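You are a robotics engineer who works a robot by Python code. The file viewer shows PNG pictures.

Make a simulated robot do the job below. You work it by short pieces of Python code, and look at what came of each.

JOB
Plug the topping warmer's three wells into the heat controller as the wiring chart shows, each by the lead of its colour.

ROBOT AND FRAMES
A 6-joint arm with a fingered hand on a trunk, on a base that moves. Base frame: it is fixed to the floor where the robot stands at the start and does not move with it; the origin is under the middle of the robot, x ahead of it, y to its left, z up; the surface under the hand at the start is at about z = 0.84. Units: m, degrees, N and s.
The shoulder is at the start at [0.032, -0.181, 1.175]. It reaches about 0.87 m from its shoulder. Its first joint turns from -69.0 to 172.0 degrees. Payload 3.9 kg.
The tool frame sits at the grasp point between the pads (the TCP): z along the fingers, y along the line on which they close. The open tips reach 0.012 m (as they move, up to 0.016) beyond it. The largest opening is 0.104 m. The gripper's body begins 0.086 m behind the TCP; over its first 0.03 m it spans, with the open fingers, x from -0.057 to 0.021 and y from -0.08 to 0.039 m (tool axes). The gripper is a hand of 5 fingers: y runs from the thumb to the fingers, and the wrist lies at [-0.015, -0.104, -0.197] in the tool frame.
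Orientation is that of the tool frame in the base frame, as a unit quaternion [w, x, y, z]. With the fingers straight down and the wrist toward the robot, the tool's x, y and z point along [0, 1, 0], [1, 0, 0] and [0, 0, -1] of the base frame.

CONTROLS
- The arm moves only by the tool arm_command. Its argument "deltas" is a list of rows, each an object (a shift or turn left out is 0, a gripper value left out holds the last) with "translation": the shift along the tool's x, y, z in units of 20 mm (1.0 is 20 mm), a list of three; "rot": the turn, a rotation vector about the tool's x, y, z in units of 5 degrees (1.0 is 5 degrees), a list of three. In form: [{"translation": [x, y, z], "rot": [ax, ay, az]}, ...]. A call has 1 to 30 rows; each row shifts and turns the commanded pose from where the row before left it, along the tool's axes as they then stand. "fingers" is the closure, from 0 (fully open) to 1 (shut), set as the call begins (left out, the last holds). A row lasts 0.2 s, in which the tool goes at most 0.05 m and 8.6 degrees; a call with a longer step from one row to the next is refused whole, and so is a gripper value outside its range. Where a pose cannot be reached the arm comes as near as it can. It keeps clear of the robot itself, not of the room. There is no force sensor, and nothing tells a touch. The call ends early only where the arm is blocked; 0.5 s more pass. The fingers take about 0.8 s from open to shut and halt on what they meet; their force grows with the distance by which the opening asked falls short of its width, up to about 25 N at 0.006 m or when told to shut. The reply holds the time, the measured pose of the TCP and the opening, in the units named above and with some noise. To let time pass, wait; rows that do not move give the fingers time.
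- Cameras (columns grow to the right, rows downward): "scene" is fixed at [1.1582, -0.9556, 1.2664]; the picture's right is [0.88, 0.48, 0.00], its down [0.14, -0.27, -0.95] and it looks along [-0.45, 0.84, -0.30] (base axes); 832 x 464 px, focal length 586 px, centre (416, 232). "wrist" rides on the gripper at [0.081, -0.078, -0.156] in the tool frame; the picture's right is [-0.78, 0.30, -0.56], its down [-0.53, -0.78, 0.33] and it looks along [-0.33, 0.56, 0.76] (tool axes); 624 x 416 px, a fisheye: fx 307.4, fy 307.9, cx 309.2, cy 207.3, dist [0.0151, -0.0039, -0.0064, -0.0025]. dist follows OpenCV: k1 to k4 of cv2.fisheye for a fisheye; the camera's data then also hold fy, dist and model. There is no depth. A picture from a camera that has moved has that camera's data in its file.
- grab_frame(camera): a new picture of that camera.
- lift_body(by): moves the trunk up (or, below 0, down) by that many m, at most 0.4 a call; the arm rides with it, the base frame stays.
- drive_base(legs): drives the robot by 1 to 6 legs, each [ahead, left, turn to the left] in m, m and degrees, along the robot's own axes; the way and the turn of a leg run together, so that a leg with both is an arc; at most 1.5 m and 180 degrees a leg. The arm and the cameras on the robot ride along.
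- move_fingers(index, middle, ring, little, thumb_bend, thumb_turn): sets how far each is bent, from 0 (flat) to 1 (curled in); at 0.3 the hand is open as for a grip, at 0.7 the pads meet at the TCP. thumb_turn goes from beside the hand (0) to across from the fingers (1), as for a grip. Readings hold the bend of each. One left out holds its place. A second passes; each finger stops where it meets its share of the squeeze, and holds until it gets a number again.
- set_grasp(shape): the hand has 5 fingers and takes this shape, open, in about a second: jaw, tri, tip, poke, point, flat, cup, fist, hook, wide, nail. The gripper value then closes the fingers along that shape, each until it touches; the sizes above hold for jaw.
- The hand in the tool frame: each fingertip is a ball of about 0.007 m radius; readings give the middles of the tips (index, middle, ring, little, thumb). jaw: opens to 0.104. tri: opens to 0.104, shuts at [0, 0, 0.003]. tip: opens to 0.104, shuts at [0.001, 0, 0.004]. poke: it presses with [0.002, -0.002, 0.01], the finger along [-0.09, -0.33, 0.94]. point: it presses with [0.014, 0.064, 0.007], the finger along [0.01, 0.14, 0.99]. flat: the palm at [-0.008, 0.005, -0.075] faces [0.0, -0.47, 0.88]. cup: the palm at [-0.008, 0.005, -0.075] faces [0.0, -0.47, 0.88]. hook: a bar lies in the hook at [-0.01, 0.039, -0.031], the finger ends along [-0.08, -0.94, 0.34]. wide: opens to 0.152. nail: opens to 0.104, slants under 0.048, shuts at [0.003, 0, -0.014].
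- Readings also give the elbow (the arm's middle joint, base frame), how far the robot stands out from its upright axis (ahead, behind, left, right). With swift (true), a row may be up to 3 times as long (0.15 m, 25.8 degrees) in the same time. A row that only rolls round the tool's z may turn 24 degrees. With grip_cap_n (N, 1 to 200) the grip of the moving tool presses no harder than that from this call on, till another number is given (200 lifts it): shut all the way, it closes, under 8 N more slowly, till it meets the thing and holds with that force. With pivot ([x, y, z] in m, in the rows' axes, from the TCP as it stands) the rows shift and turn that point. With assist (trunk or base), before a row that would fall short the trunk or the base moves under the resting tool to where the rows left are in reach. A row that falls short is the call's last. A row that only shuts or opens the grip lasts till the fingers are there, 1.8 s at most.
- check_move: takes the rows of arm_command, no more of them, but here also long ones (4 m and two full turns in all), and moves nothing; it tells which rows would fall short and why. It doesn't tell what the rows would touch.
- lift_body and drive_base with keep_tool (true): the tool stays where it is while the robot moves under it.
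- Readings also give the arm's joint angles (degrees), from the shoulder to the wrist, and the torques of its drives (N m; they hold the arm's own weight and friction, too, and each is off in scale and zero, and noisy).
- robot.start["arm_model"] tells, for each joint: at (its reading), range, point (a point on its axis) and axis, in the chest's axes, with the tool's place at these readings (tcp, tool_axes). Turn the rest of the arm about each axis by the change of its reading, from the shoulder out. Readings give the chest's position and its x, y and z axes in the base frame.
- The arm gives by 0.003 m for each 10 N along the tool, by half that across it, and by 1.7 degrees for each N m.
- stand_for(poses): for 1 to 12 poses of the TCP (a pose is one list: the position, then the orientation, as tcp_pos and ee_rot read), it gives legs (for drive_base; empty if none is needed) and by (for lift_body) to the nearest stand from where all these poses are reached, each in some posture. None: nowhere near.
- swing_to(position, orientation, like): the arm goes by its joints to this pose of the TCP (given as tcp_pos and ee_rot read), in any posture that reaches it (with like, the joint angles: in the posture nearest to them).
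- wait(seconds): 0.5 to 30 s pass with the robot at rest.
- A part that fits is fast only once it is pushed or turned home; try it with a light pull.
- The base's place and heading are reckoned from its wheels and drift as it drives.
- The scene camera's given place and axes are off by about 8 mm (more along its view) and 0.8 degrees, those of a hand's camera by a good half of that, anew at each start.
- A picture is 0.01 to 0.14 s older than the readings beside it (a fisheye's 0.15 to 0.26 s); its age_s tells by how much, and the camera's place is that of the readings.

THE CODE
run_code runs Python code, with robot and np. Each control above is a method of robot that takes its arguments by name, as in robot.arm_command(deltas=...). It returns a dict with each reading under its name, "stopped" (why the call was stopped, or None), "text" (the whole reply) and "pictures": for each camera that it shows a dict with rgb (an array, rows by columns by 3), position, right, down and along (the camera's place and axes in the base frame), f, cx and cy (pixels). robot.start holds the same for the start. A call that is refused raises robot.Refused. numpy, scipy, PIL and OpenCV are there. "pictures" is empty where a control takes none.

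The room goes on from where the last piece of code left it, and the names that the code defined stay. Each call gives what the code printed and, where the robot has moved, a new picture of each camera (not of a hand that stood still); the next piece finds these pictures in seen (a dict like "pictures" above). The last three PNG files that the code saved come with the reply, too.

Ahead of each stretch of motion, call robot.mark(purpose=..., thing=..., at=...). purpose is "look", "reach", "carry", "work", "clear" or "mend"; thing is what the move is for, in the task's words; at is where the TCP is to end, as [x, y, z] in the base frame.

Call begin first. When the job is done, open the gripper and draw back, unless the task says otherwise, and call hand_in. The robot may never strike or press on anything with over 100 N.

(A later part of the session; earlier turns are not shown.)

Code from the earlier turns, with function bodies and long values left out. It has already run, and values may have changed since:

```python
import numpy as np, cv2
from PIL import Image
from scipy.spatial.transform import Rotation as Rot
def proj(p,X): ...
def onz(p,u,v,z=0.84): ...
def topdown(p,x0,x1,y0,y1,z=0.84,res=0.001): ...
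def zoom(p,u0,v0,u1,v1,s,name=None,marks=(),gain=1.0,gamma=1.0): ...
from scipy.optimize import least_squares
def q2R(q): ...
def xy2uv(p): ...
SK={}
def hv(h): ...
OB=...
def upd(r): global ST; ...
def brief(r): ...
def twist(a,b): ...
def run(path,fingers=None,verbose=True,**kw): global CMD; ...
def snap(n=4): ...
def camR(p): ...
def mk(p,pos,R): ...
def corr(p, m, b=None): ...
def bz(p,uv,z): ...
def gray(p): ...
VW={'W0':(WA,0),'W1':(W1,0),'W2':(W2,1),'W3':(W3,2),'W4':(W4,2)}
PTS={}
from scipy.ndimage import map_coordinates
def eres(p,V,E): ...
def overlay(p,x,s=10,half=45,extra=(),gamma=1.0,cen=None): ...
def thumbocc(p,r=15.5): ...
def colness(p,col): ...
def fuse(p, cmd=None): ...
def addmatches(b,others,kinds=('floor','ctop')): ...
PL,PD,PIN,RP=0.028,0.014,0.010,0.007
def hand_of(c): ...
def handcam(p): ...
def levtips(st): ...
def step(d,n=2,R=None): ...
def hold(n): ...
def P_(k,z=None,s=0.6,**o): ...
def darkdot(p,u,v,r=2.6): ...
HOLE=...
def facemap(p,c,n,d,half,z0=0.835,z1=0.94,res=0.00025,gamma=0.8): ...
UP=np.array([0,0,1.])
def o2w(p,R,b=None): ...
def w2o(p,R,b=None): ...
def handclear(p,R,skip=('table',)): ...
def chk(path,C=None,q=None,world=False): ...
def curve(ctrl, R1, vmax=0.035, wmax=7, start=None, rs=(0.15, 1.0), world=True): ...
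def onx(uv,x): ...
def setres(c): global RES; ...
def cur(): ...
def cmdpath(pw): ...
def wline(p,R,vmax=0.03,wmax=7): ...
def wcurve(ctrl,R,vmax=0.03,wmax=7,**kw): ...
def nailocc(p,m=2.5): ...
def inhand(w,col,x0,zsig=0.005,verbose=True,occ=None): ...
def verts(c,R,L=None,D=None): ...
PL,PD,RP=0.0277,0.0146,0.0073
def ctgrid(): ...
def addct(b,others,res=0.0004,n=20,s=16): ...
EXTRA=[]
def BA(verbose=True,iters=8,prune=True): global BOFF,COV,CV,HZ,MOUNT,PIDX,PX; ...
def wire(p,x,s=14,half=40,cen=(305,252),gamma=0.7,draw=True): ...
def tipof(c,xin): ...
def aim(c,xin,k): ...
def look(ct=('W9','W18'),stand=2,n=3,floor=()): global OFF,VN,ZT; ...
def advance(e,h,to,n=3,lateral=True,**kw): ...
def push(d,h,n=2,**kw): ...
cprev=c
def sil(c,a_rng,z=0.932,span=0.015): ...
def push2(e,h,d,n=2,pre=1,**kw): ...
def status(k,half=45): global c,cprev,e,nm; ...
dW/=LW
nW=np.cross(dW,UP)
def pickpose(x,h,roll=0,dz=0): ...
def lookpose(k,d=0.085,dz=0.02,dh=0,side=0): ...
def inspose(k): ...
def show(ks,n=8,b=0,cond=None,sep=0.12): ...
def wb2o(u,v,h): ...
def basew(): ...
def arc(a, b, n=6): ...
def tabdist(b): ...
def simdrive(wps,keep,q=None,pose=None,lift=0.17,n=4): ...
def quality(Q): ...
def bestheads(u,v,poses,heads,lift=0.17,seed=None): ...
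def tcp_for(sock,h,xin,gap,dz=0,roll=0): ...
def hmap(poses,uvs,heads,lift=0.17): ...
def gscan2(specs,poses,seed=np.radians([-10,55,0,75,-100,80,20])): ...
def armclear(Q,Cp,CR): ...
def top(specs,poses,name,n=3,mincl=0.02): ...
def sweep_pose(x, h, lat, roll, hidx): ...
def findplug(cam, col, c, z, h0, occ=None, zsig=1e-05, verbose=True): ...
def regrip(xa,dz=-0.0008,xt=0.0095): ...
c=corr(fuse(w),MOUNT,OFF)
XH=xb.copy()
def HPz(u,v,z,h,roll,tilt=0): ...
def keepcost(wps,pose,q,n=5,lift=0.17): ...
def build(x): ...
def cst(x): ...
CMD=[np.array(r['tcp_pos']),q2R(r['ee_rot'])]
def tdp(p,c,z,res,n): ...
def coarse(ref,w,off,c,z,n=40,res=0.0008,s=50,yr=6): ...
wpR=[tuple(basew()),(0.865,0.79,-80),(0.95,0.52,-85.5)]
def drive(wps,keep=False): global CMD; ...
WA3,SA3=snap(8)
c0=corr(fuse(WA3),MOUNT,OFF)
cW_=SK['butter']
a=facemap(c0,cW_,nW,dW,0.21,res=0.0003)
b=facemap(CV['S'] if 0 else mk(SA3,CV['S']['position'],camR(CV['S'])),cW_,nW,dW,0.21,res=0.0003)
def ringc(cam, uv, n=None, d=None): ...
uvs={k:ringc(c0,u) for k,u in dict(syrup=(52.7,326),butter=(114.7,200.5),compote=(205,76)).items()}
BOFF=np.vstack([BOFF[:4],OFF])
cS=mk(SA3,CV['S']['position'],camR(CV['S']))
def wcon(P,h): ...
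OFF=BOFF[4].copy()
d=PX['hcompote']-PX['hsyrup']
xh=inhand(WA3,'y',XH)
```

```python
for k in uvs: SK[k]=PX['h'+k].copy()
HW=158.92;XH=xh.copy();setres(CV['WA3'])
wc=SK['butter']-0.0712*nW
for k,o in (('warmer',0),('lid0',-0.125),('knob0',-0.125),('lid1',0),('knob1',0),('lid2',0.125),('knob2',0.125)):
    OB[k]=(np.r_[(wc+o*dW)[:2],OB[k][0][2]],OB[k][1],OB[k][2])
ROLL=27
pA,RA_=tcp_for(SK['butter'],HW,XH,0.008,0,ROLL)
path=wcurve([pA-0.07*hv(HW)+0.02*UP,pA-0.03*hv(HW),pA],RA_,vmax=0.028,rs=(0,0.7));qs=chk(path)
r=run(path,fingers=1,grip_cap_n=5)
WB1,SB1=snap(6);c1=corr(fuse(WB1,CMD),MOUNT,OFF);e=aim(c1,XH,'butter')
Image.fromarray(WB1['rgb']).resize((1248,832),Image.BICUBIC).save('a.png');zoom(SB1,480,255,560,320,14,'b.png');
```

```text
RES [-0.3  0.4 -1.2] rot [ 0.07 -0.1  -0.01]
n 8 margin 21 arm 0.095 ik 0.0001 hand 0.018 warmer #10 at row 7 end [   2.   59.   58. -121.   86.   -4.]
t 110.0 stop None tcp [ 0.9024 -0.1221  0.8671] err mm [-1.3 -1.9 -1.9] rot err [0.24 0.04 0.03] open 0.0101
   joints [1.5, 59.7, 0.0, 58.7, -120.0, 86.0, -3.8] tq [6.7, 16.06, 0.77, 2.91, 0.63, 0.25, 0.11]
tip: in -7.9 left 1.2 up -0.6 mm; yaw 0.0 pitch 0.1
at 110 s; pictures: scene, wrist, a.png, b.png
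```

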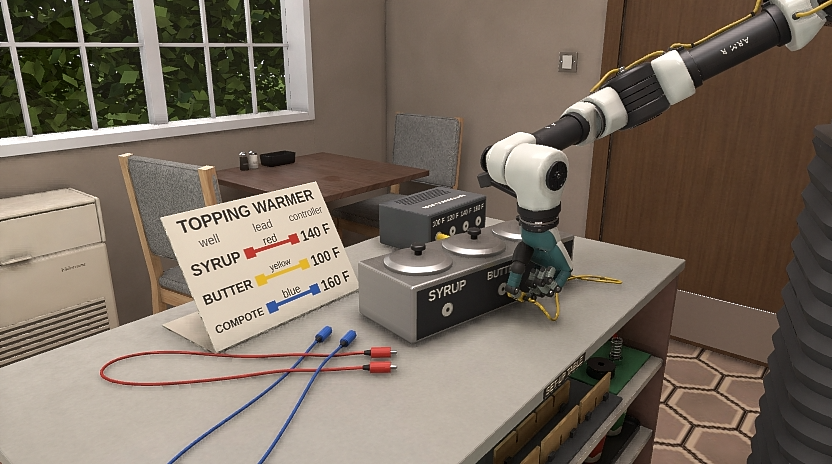

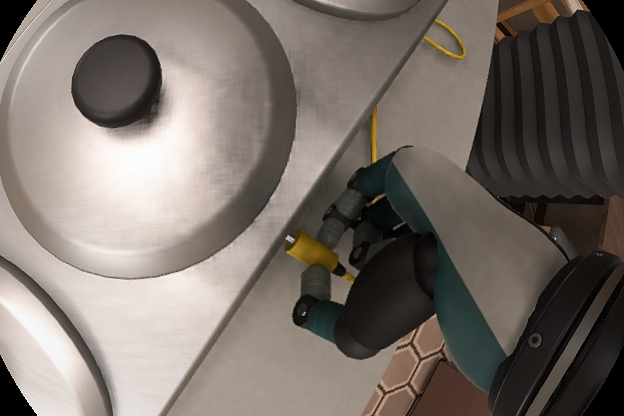

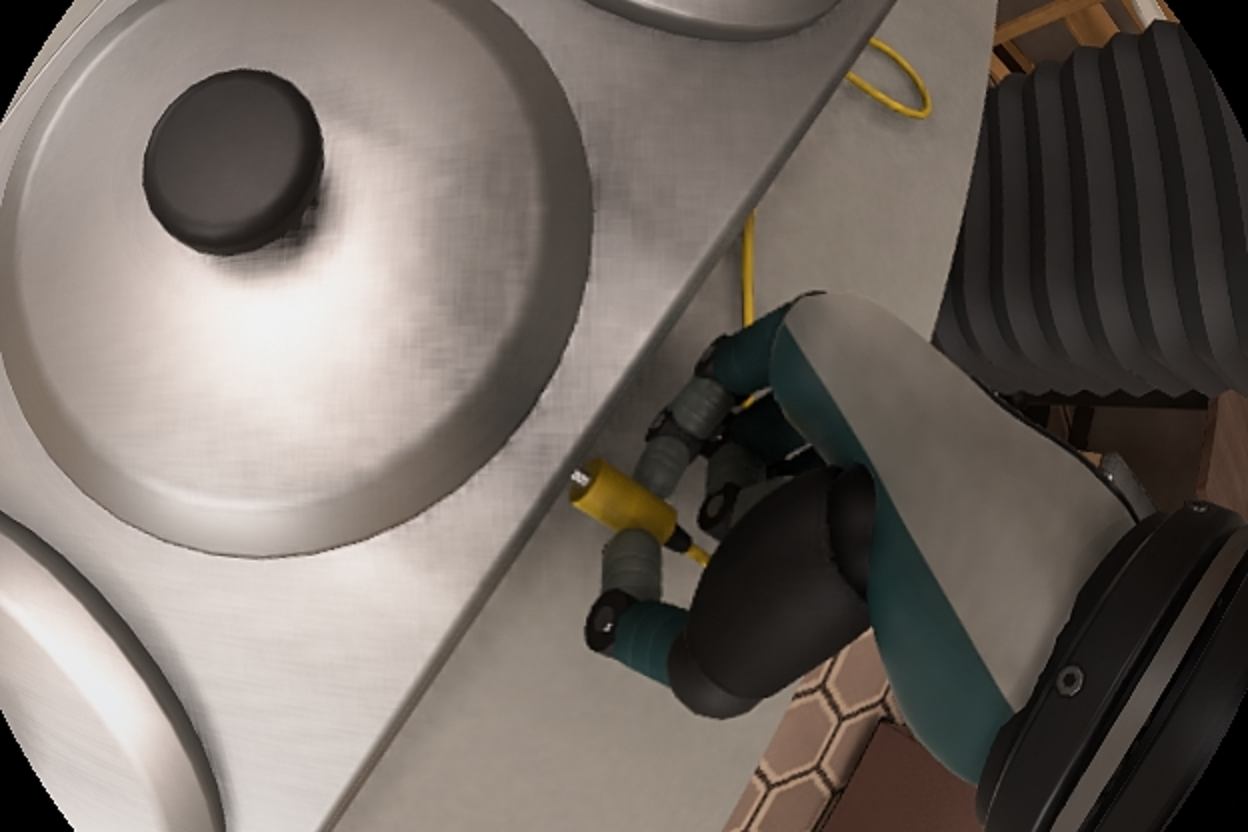

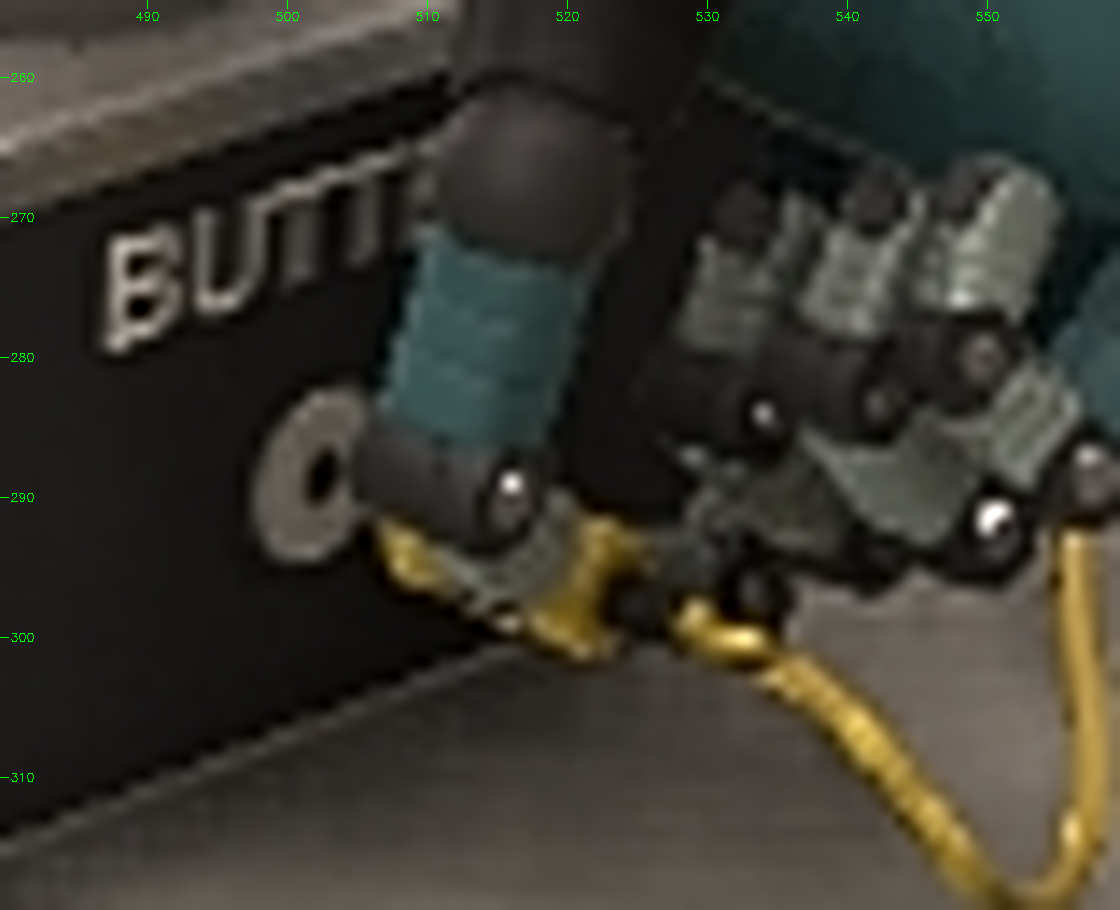

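```python
def wtop(p,c,z,a0=-0.135,a1=0.05,half=0.14,res=0.00025):
    # view of the warmer's top: columns along the face, rows along its normal (front at the bottom)
    A,Bn=np.meshgrid(np.arange(-half,half,res),np.arange(a0,a1,res));P=c*[1,1,0]+A[...,None]*dW+Bn[...,None]*nW+z*UP
    uv=proj(p,P).astype(np.float32);o=np.ascontiguousarray(cv2.remap(p['rgb'],uv[...,0],uv[...,1],cv2.INTER_CUBIC))
    x0=int(round(half/res));cv2.line(o,(x0,0),(x0,o.shape[0]),(0,255,0),1);y0=int(round(-a0/res));cv2.line(o,(0,y0),(60,y0),(0,255,0),1)
    for s in(-1,0,1): cv2.circle(o,(int((half+s*0.125)/res*8),int((-0.0712-a0)/res*8)),int(0.056/res*8),(255,0,0),1,cv2.LINE_AA,3)
    return o
Image.fromarray(np.vstack([wtop(CV['WA3'],SK['butter'],0.936,a1=0.02),wtop(c1,SK['butter'],0.936,a1=0.02)])).save('a.png')
def plugw(c,xin):
    t,ax=tipof(c,xin);return np.r_[t-ax*(PL/2+PIN),np.degrees(np.arctan2(ax[1],ax[0])),np.degrees(np.arcsin(ax[2])),0]
def scam(s): return mk(s,CV['S']['position'],camR(CV['S']))
Image.fromarray(wire(scam(SB1),plugw(c1,XH),22,22,cen=(514,293),gamma=0.7)).save('b.png')
xh=inhand(WB1,'y',XH)
```

```text
fit [ 0.0093  0.0009  0.0139 -1.6152  0.0002 -0.      0.0277  0.0146] sd [0.0004 0.0004 0.0006 0.4196 0.01   0.01   0.     0.    ] [(65, 0.36)]
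at 110 s; pictures: a.png, b.png
```

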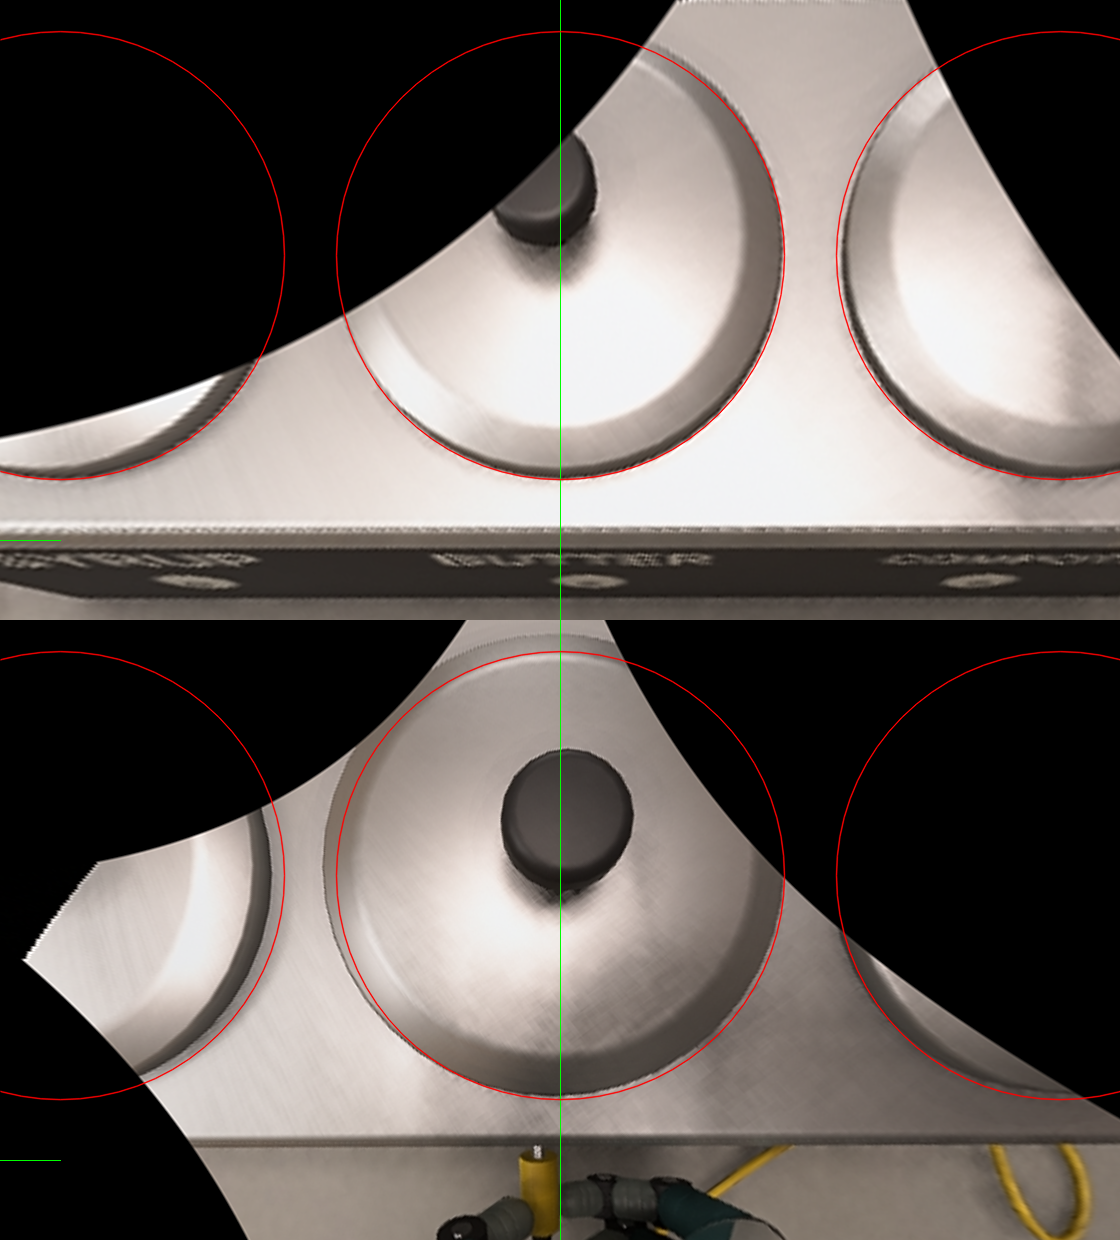

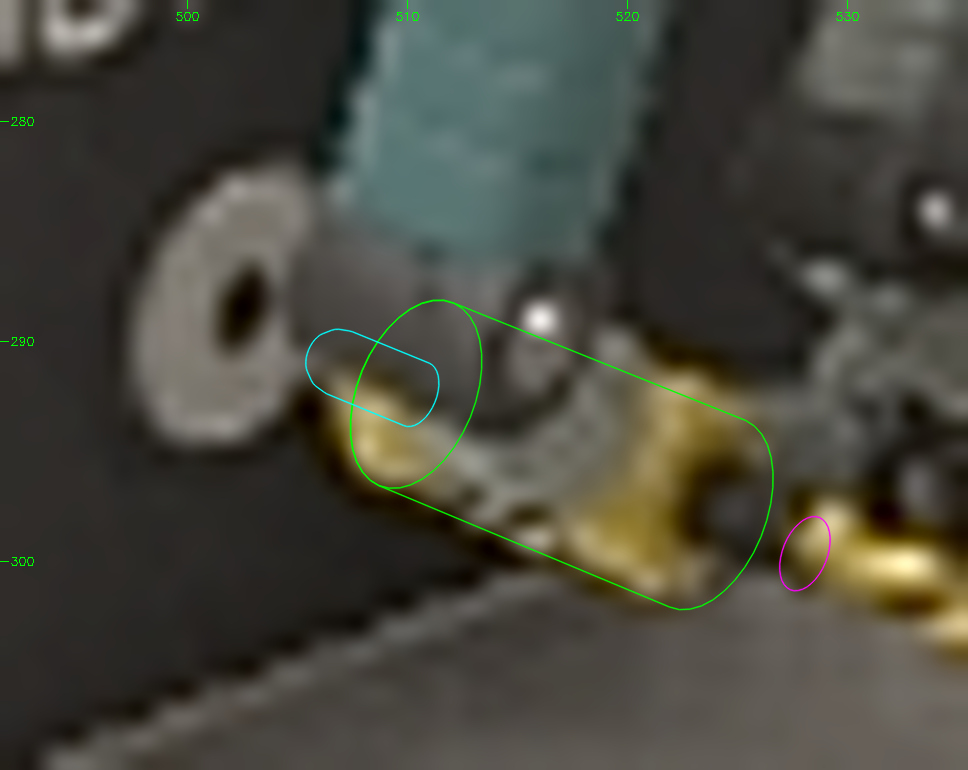

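```python
def circ_edges(cam,cen,r,z,angs,mode,w=0.005,minc=6):
    G=gray(cam).astype(float);out=[];t=np.arange(-w,w,0.0001)
    for a in np.radians(angs):
        pr=[]
        for da in(-0.012,0,0.012):
            d=np.cos(a+da)*nW+np.sin(a+da)*dW;uv=proj(cam,cen*[1,1,0]+z*UP+(r+t)[:,None]*d)
            if da==0: uv0=uv
            pr.append(map_coordinates(G,uv.T[::-1],order=3,mode='nearest'))
        if uv0[:,0].min()<3 or uv0[:,0].max()>620 or uv0[:,1].min()<3 or uv0[:,1].max()>412 or np.hypot(*(uv0-[309,207]).T).max()>318: continue
        pr=np.mean(pr,0);k=max(2,int(round(0.8/np.linalg.norm(uv0[1]-uv0[0]))));g=pr[2*k:]-pr[:-2*k];i=g.argmax()
        if g[i]<minc or i in(0,len(g)-1): continue
        out.append(uv0[i+k])
    return np.array(out)
def line_edges(cam,c,a,z,bs,sign,w=0.004,minc=6):
    G=gray(cam).astype(float);out=[];t=np.arange(-w,w,0.0001)
    for b in bs:
        uvs_=[proj(cam,c*[1,1,0]+z*UP+(a+t)[:,None]*nW+(b+db)*dW) for db in(-0.001,0,0.001)];uv0=uvs_[1]
        if uv0[:,0].min()<3 or uv0[:,0].max()>620 or uv0[:,1].min()<3 or uv0[:,1].max()>412 or np.hypot(*(uv0-[309,207]).T).max()>318: continue
        pr=np.mean([map_coordinates(G,u.T[::-1],order=3,mode='nearest') for u in uvs_],0)*sign
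        k=max(2,int(round(0.8/np.linalg.norm(uv0[1]-uv0[0]))));g=pr[2*k:]-pr[:-2*k];i=g.argmax()
        if g[i]<minc or i in(0,len(g)-1): continue
        out.append(uv0[i+k])
    return np.array(out)
def cfit(cam,E,z):
    P=bz(cam,E,z)-SK['butter'];q=np.c_[P@nW,P@dW]
    s=least_squares(lambda x:(np.hypot(q[:,0]-x[0],q[:,1]-x[1])-x[2])/0.0003,[*q.mean(0),0.03],loss='cauchy');return (s.x*1000).round(2),len(E),float(np.median(np.abs(s.fun))*0.3).__round__(2)
Lc=SK['butter']-0.0712*nW
EB=circ_edges(c1,Lc-0.0025*nW-0.0015*dW,0.0576,0.936,np.arange(0,360,3),0,0.002);KB=circ_edges(c1,Lc-0.0135*nW+0.0018*dW,0.0165,0.936,np.arange(60,300,5),0,0.003)
EA=circ_edges(CV['WA3'],Lc,0.0557,0.936,np.arange(0,360,3),0,0.002);KA=circ_edges(CV['WA3'],Lc-0.0165*nW-0.004*dW,0.0135,0.936,np.arange(-90,180,5),0,0.003)
for z in(0.9353,0.937,0.939): print(z,'near',cfit(c1,EB,z),'far',cfit(CV['WA3'],EA,z))
for z in(0.960,0.962,0.964): print(z,'knob near',cfit(c1,KB,z),'far',cfit(CV['WA3'],KA,z))
for cam in(CV['WA3'],c1): d=cam['position']-SK['butter'];print('cam',d@nW,d@dW,cam['position'][2])
LB=line_edges(c1,SK['butter'],-0.004,0.936,np.arange(-0.09,0.13,0.005),1,0.003);P=bz(c1,LB,0.934)-SK['butter'];print(np.polyfit(P@dW,P@nW,1))
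Image.fromarray(zoom(WB1,0,0,460,416,2,marks=list(EB)+list(KB)+list(LB))).save('a.png');Image.fromarray(zoom(WA3,0,0,230,300,3,marks=list(EA)+list(KA))).save('b.png')
```

```text
0.9353 near (array([-74.  ,  -1.72,  58.05]), 65, 0.05) far (array([-72.05,  -0.37,  56.31]), 65, 0.18)
0.937 near (array([-73.38,  -1.9 ,  57.09]), 65, 0.05) far (array([-71.02,  -0.09,  55.82]), 65, 0.18)
0.939 near (array([-72.64,  -2.11,  55.97]), 65, 0.05) far (array([-69.81,   0.24,  55.25]), 65, 0.17)
0.96 knob near (array([-74.41,  -1.59,  12.71]), 48, 0.09) far (array([-70.73,   0.09,  11.97]), 36, 0.15)
0.962 knob near (array([-73.43,  -1.87,  12.39]), 48, 0.09) far (array([-69.36,   0.47,  11.83]), 36, 0.15)
0.964 knob near (array([-72.45,  -2.15,  12.07]), 48, 0.09) far (array([-67.99,   0.84,  11.69]), 36, 0.15)
cam 0.04655179105583877 0.032250847751846834 1.131434182061583
cam -0.035934093696746446 -0.01246463655675441 1.0385581721846644
[-0.0036 -0.0029]
at 110 s; pictures: a.png, b.png
```

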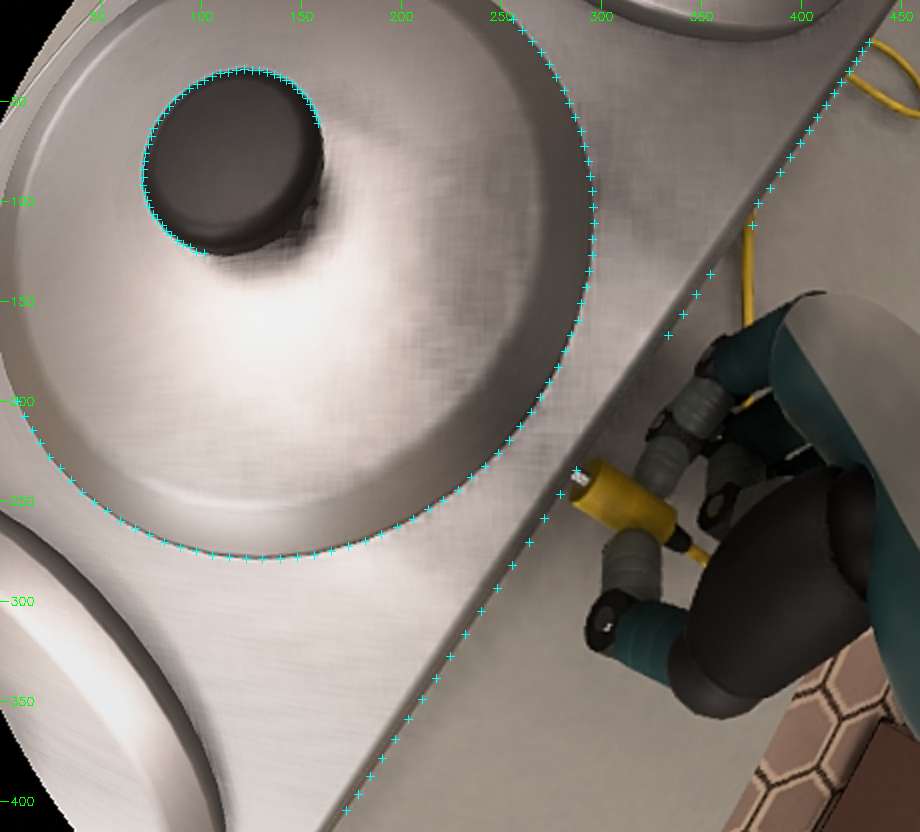

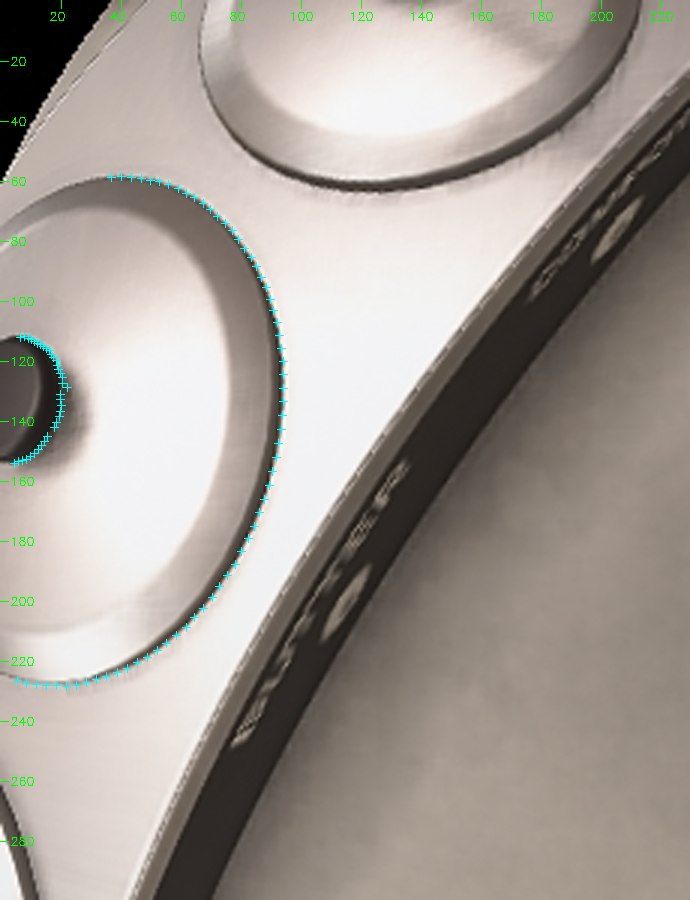

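```python
LID=dict(a=-0.0720,b=-0.0002,r=0.056,z=0.939,rk=0.012,zk=0.964)
def wreg(cam,k,verbose=True):
    # shift a near view so that the lid and knob over socket k sit where they belong
    cen=SK[k]+LID['a']*nW+LID['b']*dW;cam=mk(cam,cam['position'].copy(),camR(cam));tot=np.zeros(3)
    for w in(0.006,0.0015):
        K=circ_edges(cam,cen,LID['rk'],LID['zk'],np.arange(60,300,5),0,w)
        E=circ_edges(cam,cen,LID['r'],LID['z'],np.arange(0,360,3),0,w) if w<0.003 else None
        def f(d):
            c_=mk(cam,cam['position']+d,camR(cam));o=[np.linalg.norm((bz(c_,K,LID['zk'])-cen)[:,:2],axis=1)-LID['rk']]
            if E is not None and len(E): o.append(np.linalg.norm((bz(c_,E,LID['z'])-cen)[:,:2],axis=1)-LID['r'])
            return np.r_[np.concatenate(o)/0.0002,d[2]/(0.001 if E is not None else 1e-5)]
        s=least_squares(f,np.zeros(3),x_scale=0.001,loss='soft_l1' if E is None else 'cauchy');cam=mk(cam,cam['position']+s.x,camR(cam));tot+=s.x
    if verbose: print('wreg n %.1f d %.1f z %.1f'%(1000*tot@nW,1000*tot@dW,1000*tot[2]),len(K),len(E),np.median(np.abs(s.fun))*0.2)
    return cam
c2=wreg(c1,'butter');e=aim(c2,XH,'butter');aim(c2,xh,'butter');print('vs cmd',((hand_of(c2)[0]-cur()[0])*1000).round(1))
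Image.fromarray(np.hstack([wire(handcam(WA3),XH,9,45,cen=(315,252)),wire(handcam(WB1),XH,9,45,cen=(315,252))])).save('a.png')
s_=scam(SB1);s_['rgb']=np.repeat(cv2.cvtColor(SB1['rgb'],cv2.COLOR_RGB2GRAY)[...,None],3,2)
Image.fromarray(np.hstack([wire(s_,plugw(c2,XH),18,22,cen=(514,293),gamma=0.6),wire(scam(SB1),plugw(c2,XH),18,22,cen=(514,293),gamma=0.6,draw=False)])).save('b.png')
```

```text
wreg n 0.6 d 1.9 z 0.1 48 65 0.06277141521690131
tip: in -8.5 left -0.7 up -0.5 mm; yaw 0.0 pitch 0.1
tip: in -8.5 left 0.2 up -0.2 mm; yaw 1.8 pitch 1.0
vs cmd [ 0.7  0.5 -0.5]
at 110 s; pictures: a.png, b.png
```

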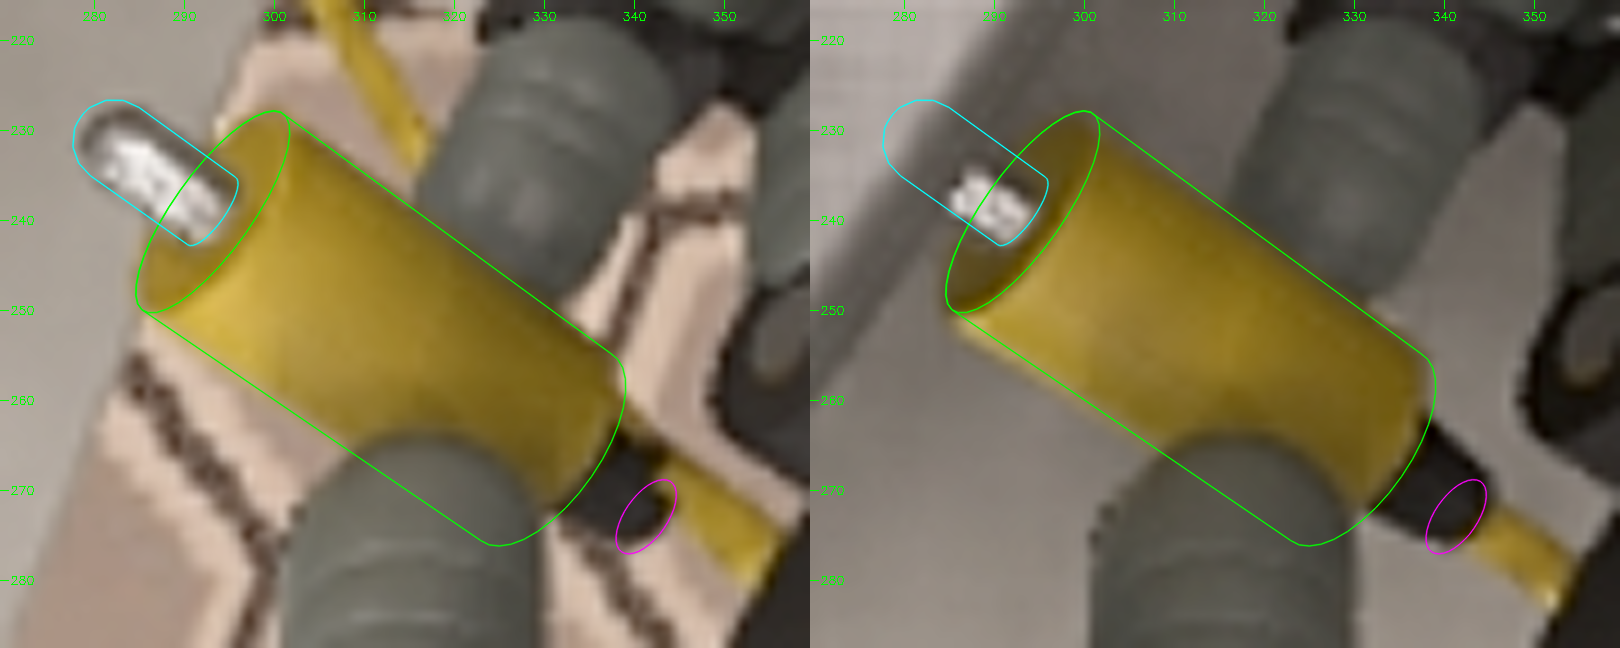

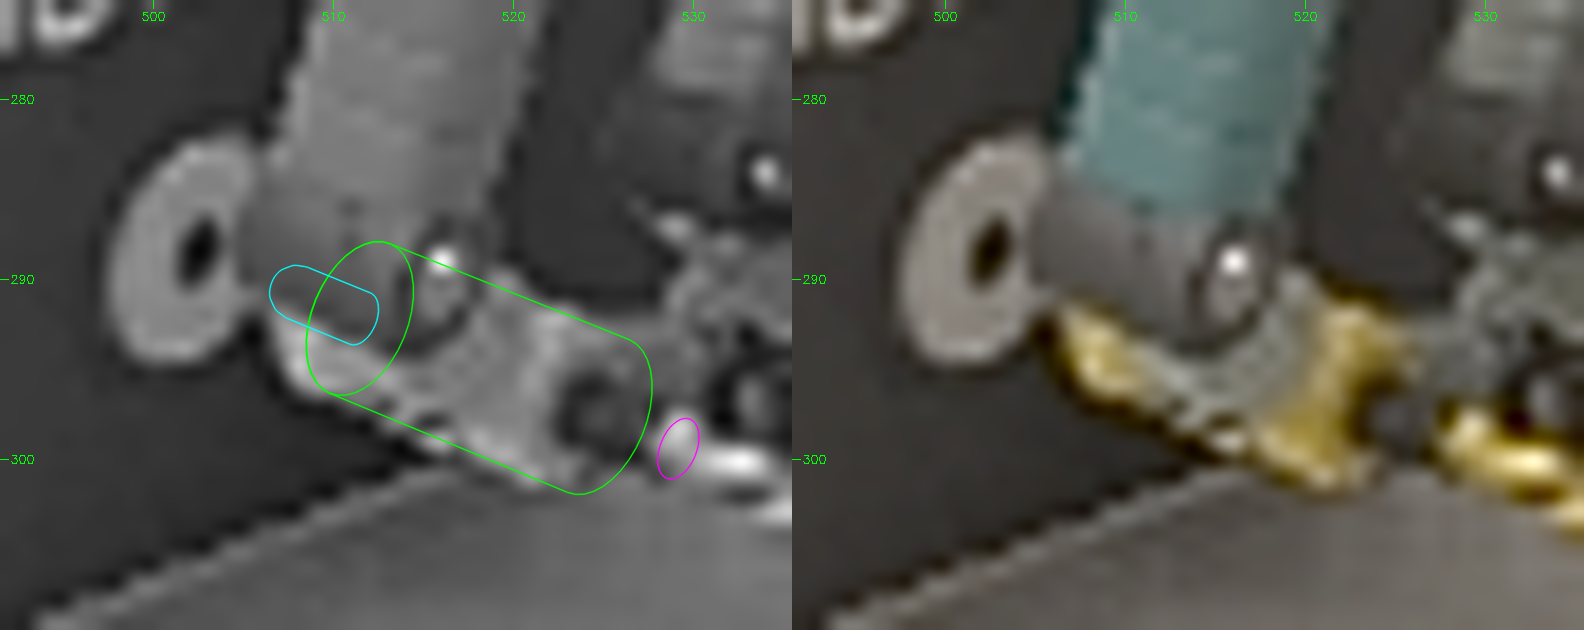

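```python
XH=xh.copy();XH[3]=-2.0;setres(c2);e=aim(c2,XH,'butter')
robot.mark(purpose='work',thing='push the yellow plug into the BUTTER socket',at=tcp_for(SK['butter'],HW,XH,-0.011,0,ROLL)[0].round(3).tolist())
TQ0=np.array(ST['joint torques'])
r=advance(e,HW,0.005,n=4,fingers=1,grip_cap_n=8)
def wstatus(k,col,fit=False):
    global c,cprev,e,Wl,Sl
    cprev=c;Wl,Sl=snap(5);c=wreg(corr(fuse(Wl,CMD),MOUNT,OFF),k);print('lag',((hand_of(c)[0]-cur()[0])@hv(HW)*1000).round(1),'d',((hand_of(c)[0]-cur()[0])*1000).round(1));e=aim(c,XH,k)
    Image.fromarray(np.hstack([wire(handcam(cprev),XH,9,45,cen=(325,255)),wire(handcam(c),XH,9,45,cen=(325,255))])).save('a.png')
    u=proj(CV['S'],SK[k]+0.02*nW);Image.fromarray(np.hstack([wire(scam(Sl),plugw(c,XH),16,25,cen=u,gamma=0.7),wire(scam(Sl),plugw(c,XH),16,25,cen=u,gamma=0.7,draw=False)])).save('b.png')
c=c2;wstatus('butter','y')
```

```text
RES [ 0.5  1.  -1.7] rot [0.21 0.05 0.03]
tip: in -8.5 left 0.0 up -0.2 mm; yaw 1.4 pitch 0.8
t 111.3 stop None tcp [ 0.8937 -0.1165  0.8671] err mm [ 2.8 -0.7 -2.1] rot err [0.24 0.04 0.03] open 0.0091
   joints [0.9, 60.5, 0.0, 57.2, -118.8, 85.1, -5.3] tq [6.09, 18.55, 0.64, 0.33, -0.03, -0.11, 0.07]
wreg n -0.1 d 1.6 z 0.4 48 100 0.059322614401328966
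lag -1.3 d [1.5 0.3 0.1]
tip: in 3.7 left -0.8 up 0.1 mm; yaw 1.4 pitch 0.8
at 111 s; pictures: scene, wrist, a.png, b.png
```

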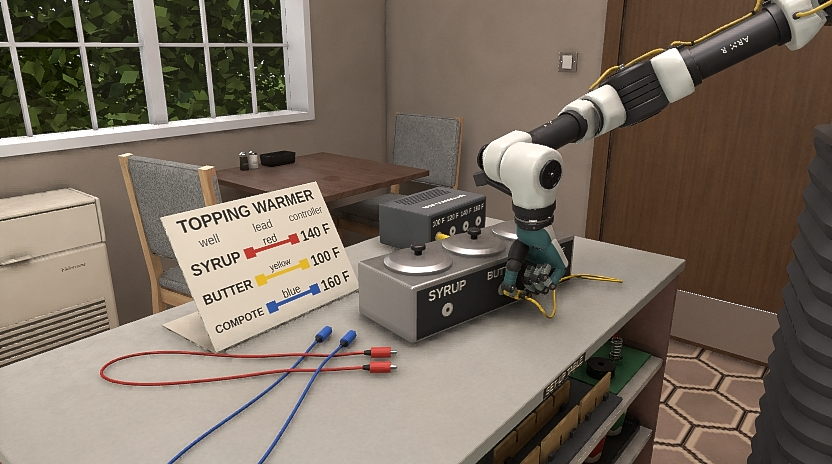

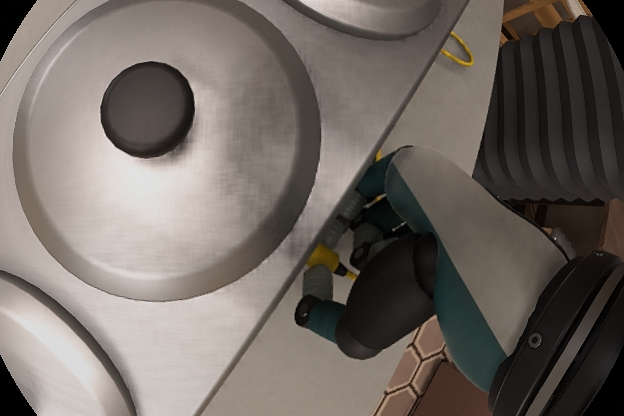

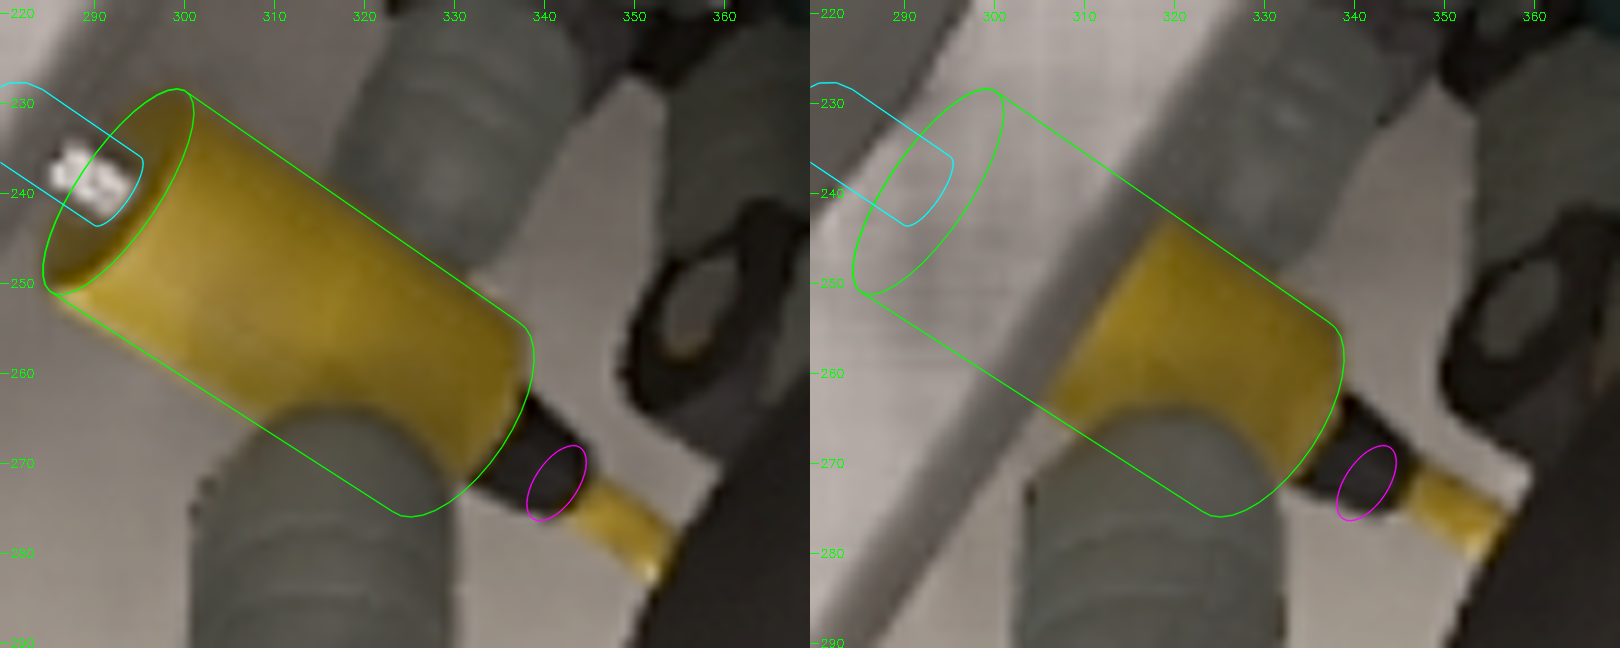

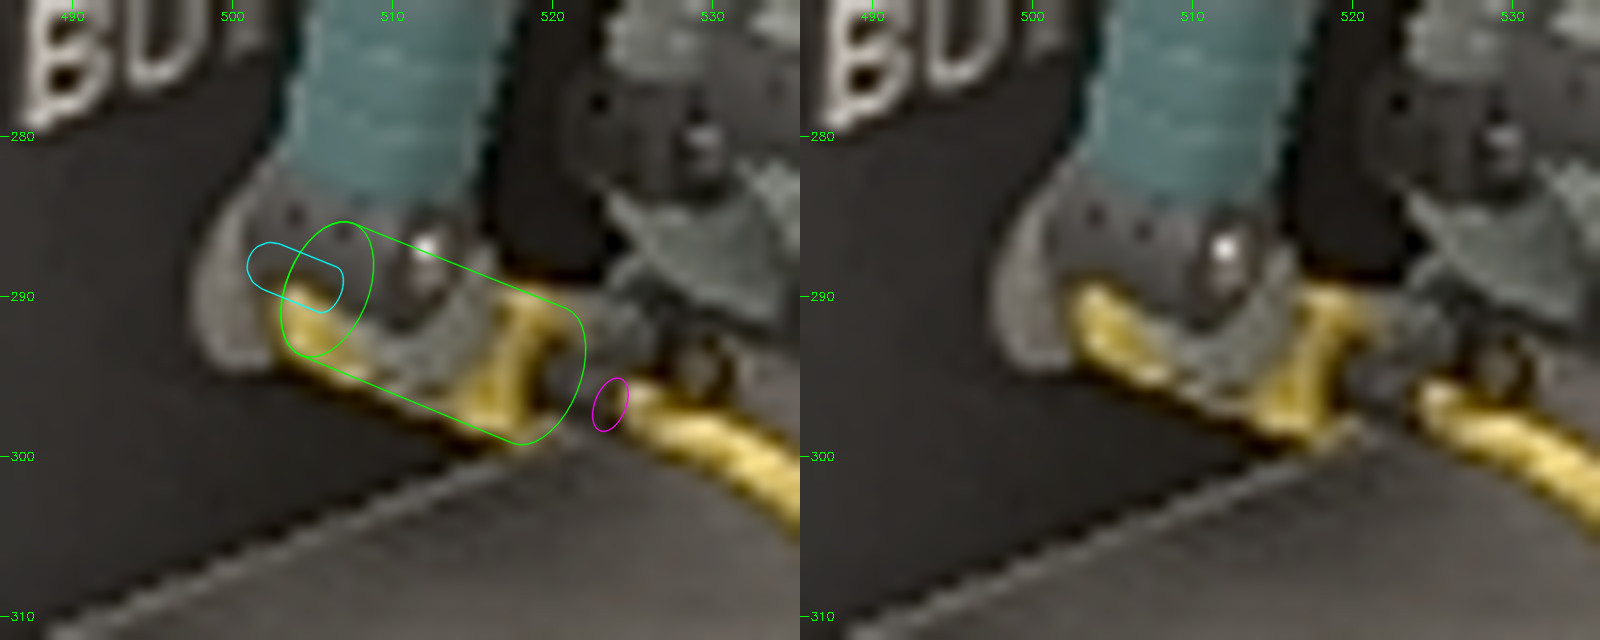

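```python
PIV=np.array([0.003,0,-0.0135])
def pusht(d,h,tilt=0,n=3,pre=1,lat=np.zeros(3),**kw):
    p0,R0=cur();pv=p0+R0@PIV+lat;pts=[(p0+lat,R0)]*pre
    for i in range(n):
        s=(i+1)/n;R=R0@Rot.from_euler('y',tilt*s,degrees=True).as_matrix();pts.append((pv+hv(h)*d*s-R@PIV,R))
    return run(cmdpath(pts),**kw)
r=pusht(0.007,HW,1.5,n=3,lat=0.0005*np.cross(UP,hv(HW)),fingers=1,grip_cap_n=15)
wstatus('butter','y')
```

```text
t 112.4 stop None tcp [ 0.8891 -0.116   0.8678] err mm [ 5.3 -2.1 -1.3] rot err [ 0.11 -0.46  0.16] open 0.0086
   joints [1.2, 60.5, 0.0, 56.7, -119.6, 85.2, -4.9] tq [6.4, 21.56, 0.96, -1.12, -1.5, -0.34, 0.23]
wreg n 0.7 d 1.1 z -0.0 48 104 0.0897277127917262
lag -4.1 d [ 4.2 -0.6  0.2]
tip: in 8.0 left -0.7 up 0.6 mm; yaw 0.8 pitch 1.7
at 112 s; pictures: scene, wrist, a.png, b.png
```

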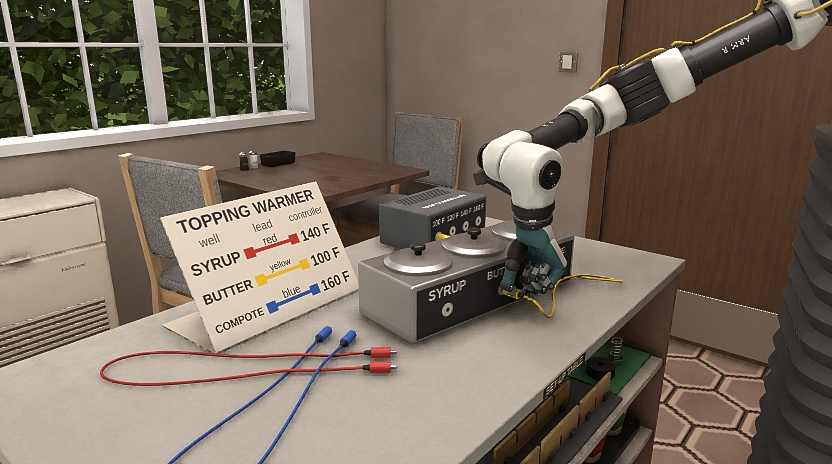

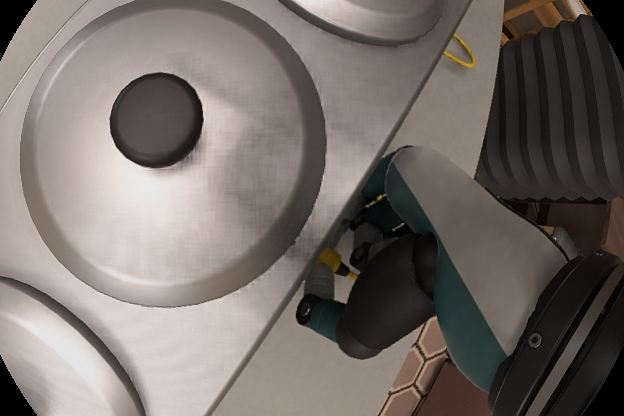

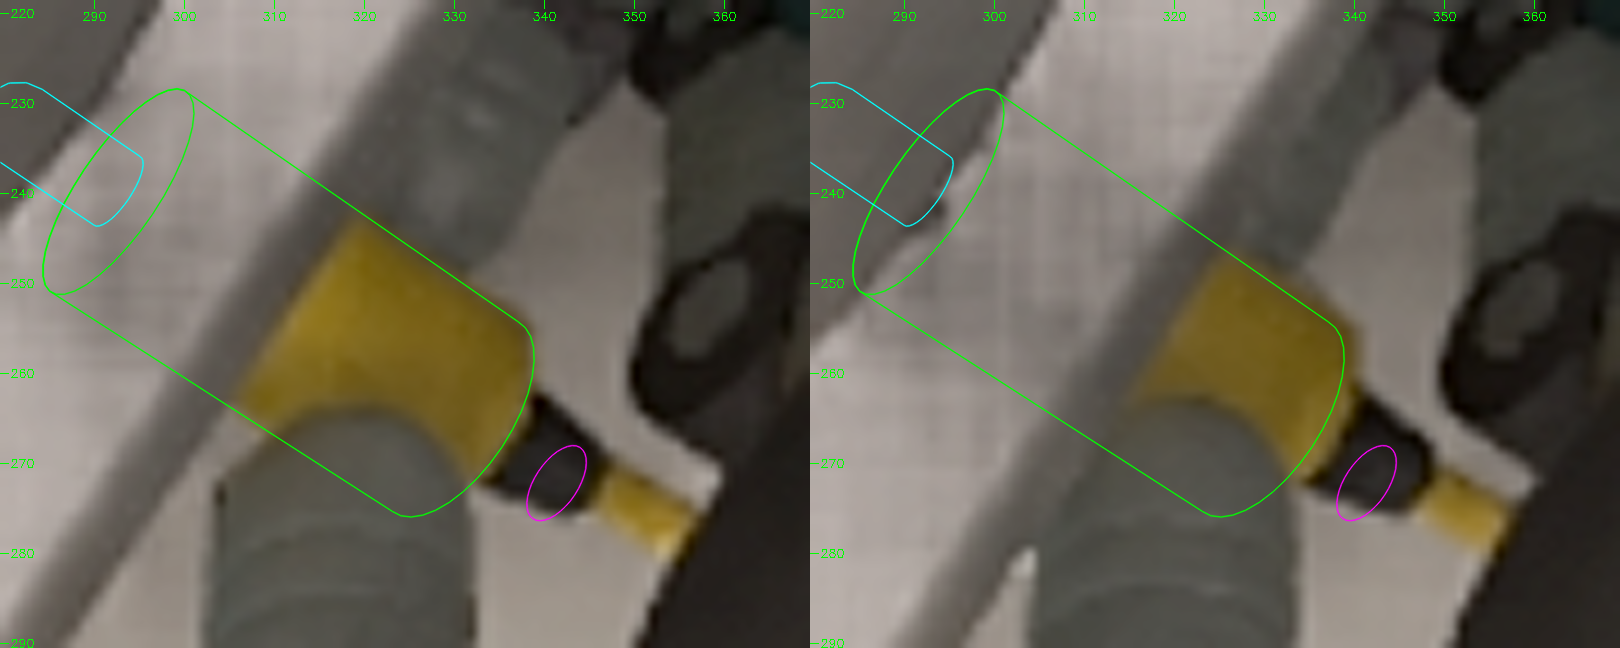

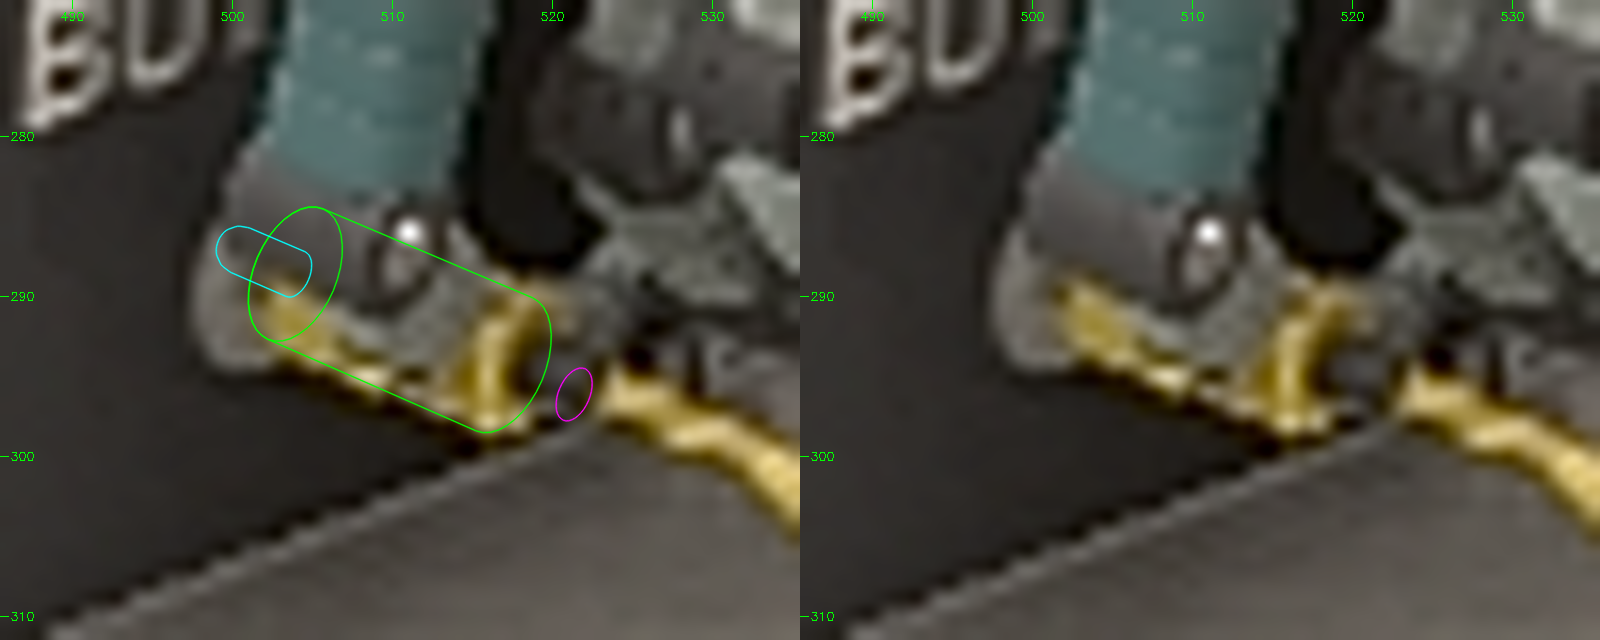

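```python
r=pusht(0.0075,HW,1.5,n=3,lat=0.0004*np.cross(UP,hv(HW))-0.0004*UP,fingers=1,grip_cap_n=25)
wstatus('butter','y')
cS=scam(Sl);print(darkdot(cS,*HOLE['syrup'])-HOLE['syrup'])
```

```text
t 113.6 stop None tcp [ 0.8843 -0.1158  0.8672] err mm [ 8.1 -4.  -1.5] rot err [ 0.16 -0.23 -0.03] open 0.0076
   joints [1.7, 60.3, 0.0, 56.1, -121.2, 85.0, -4.1] tq [4.03, 24.69, 0.52, -2.8, -2.65, -0.44, 0.31]
wreg n 0.5 d 1.5 z -0.6 48 114 0.09455028409915273
lag -5.8 d [ 5.5 -1.8 -0.2]
tip: in 13.7 left -0.1 up 0.6 mm; yaw -0.0 pitch 3.1
[-0.0404 -0.0187]
at 114 s; pictures: scene, wrist, a.png, b.png
```

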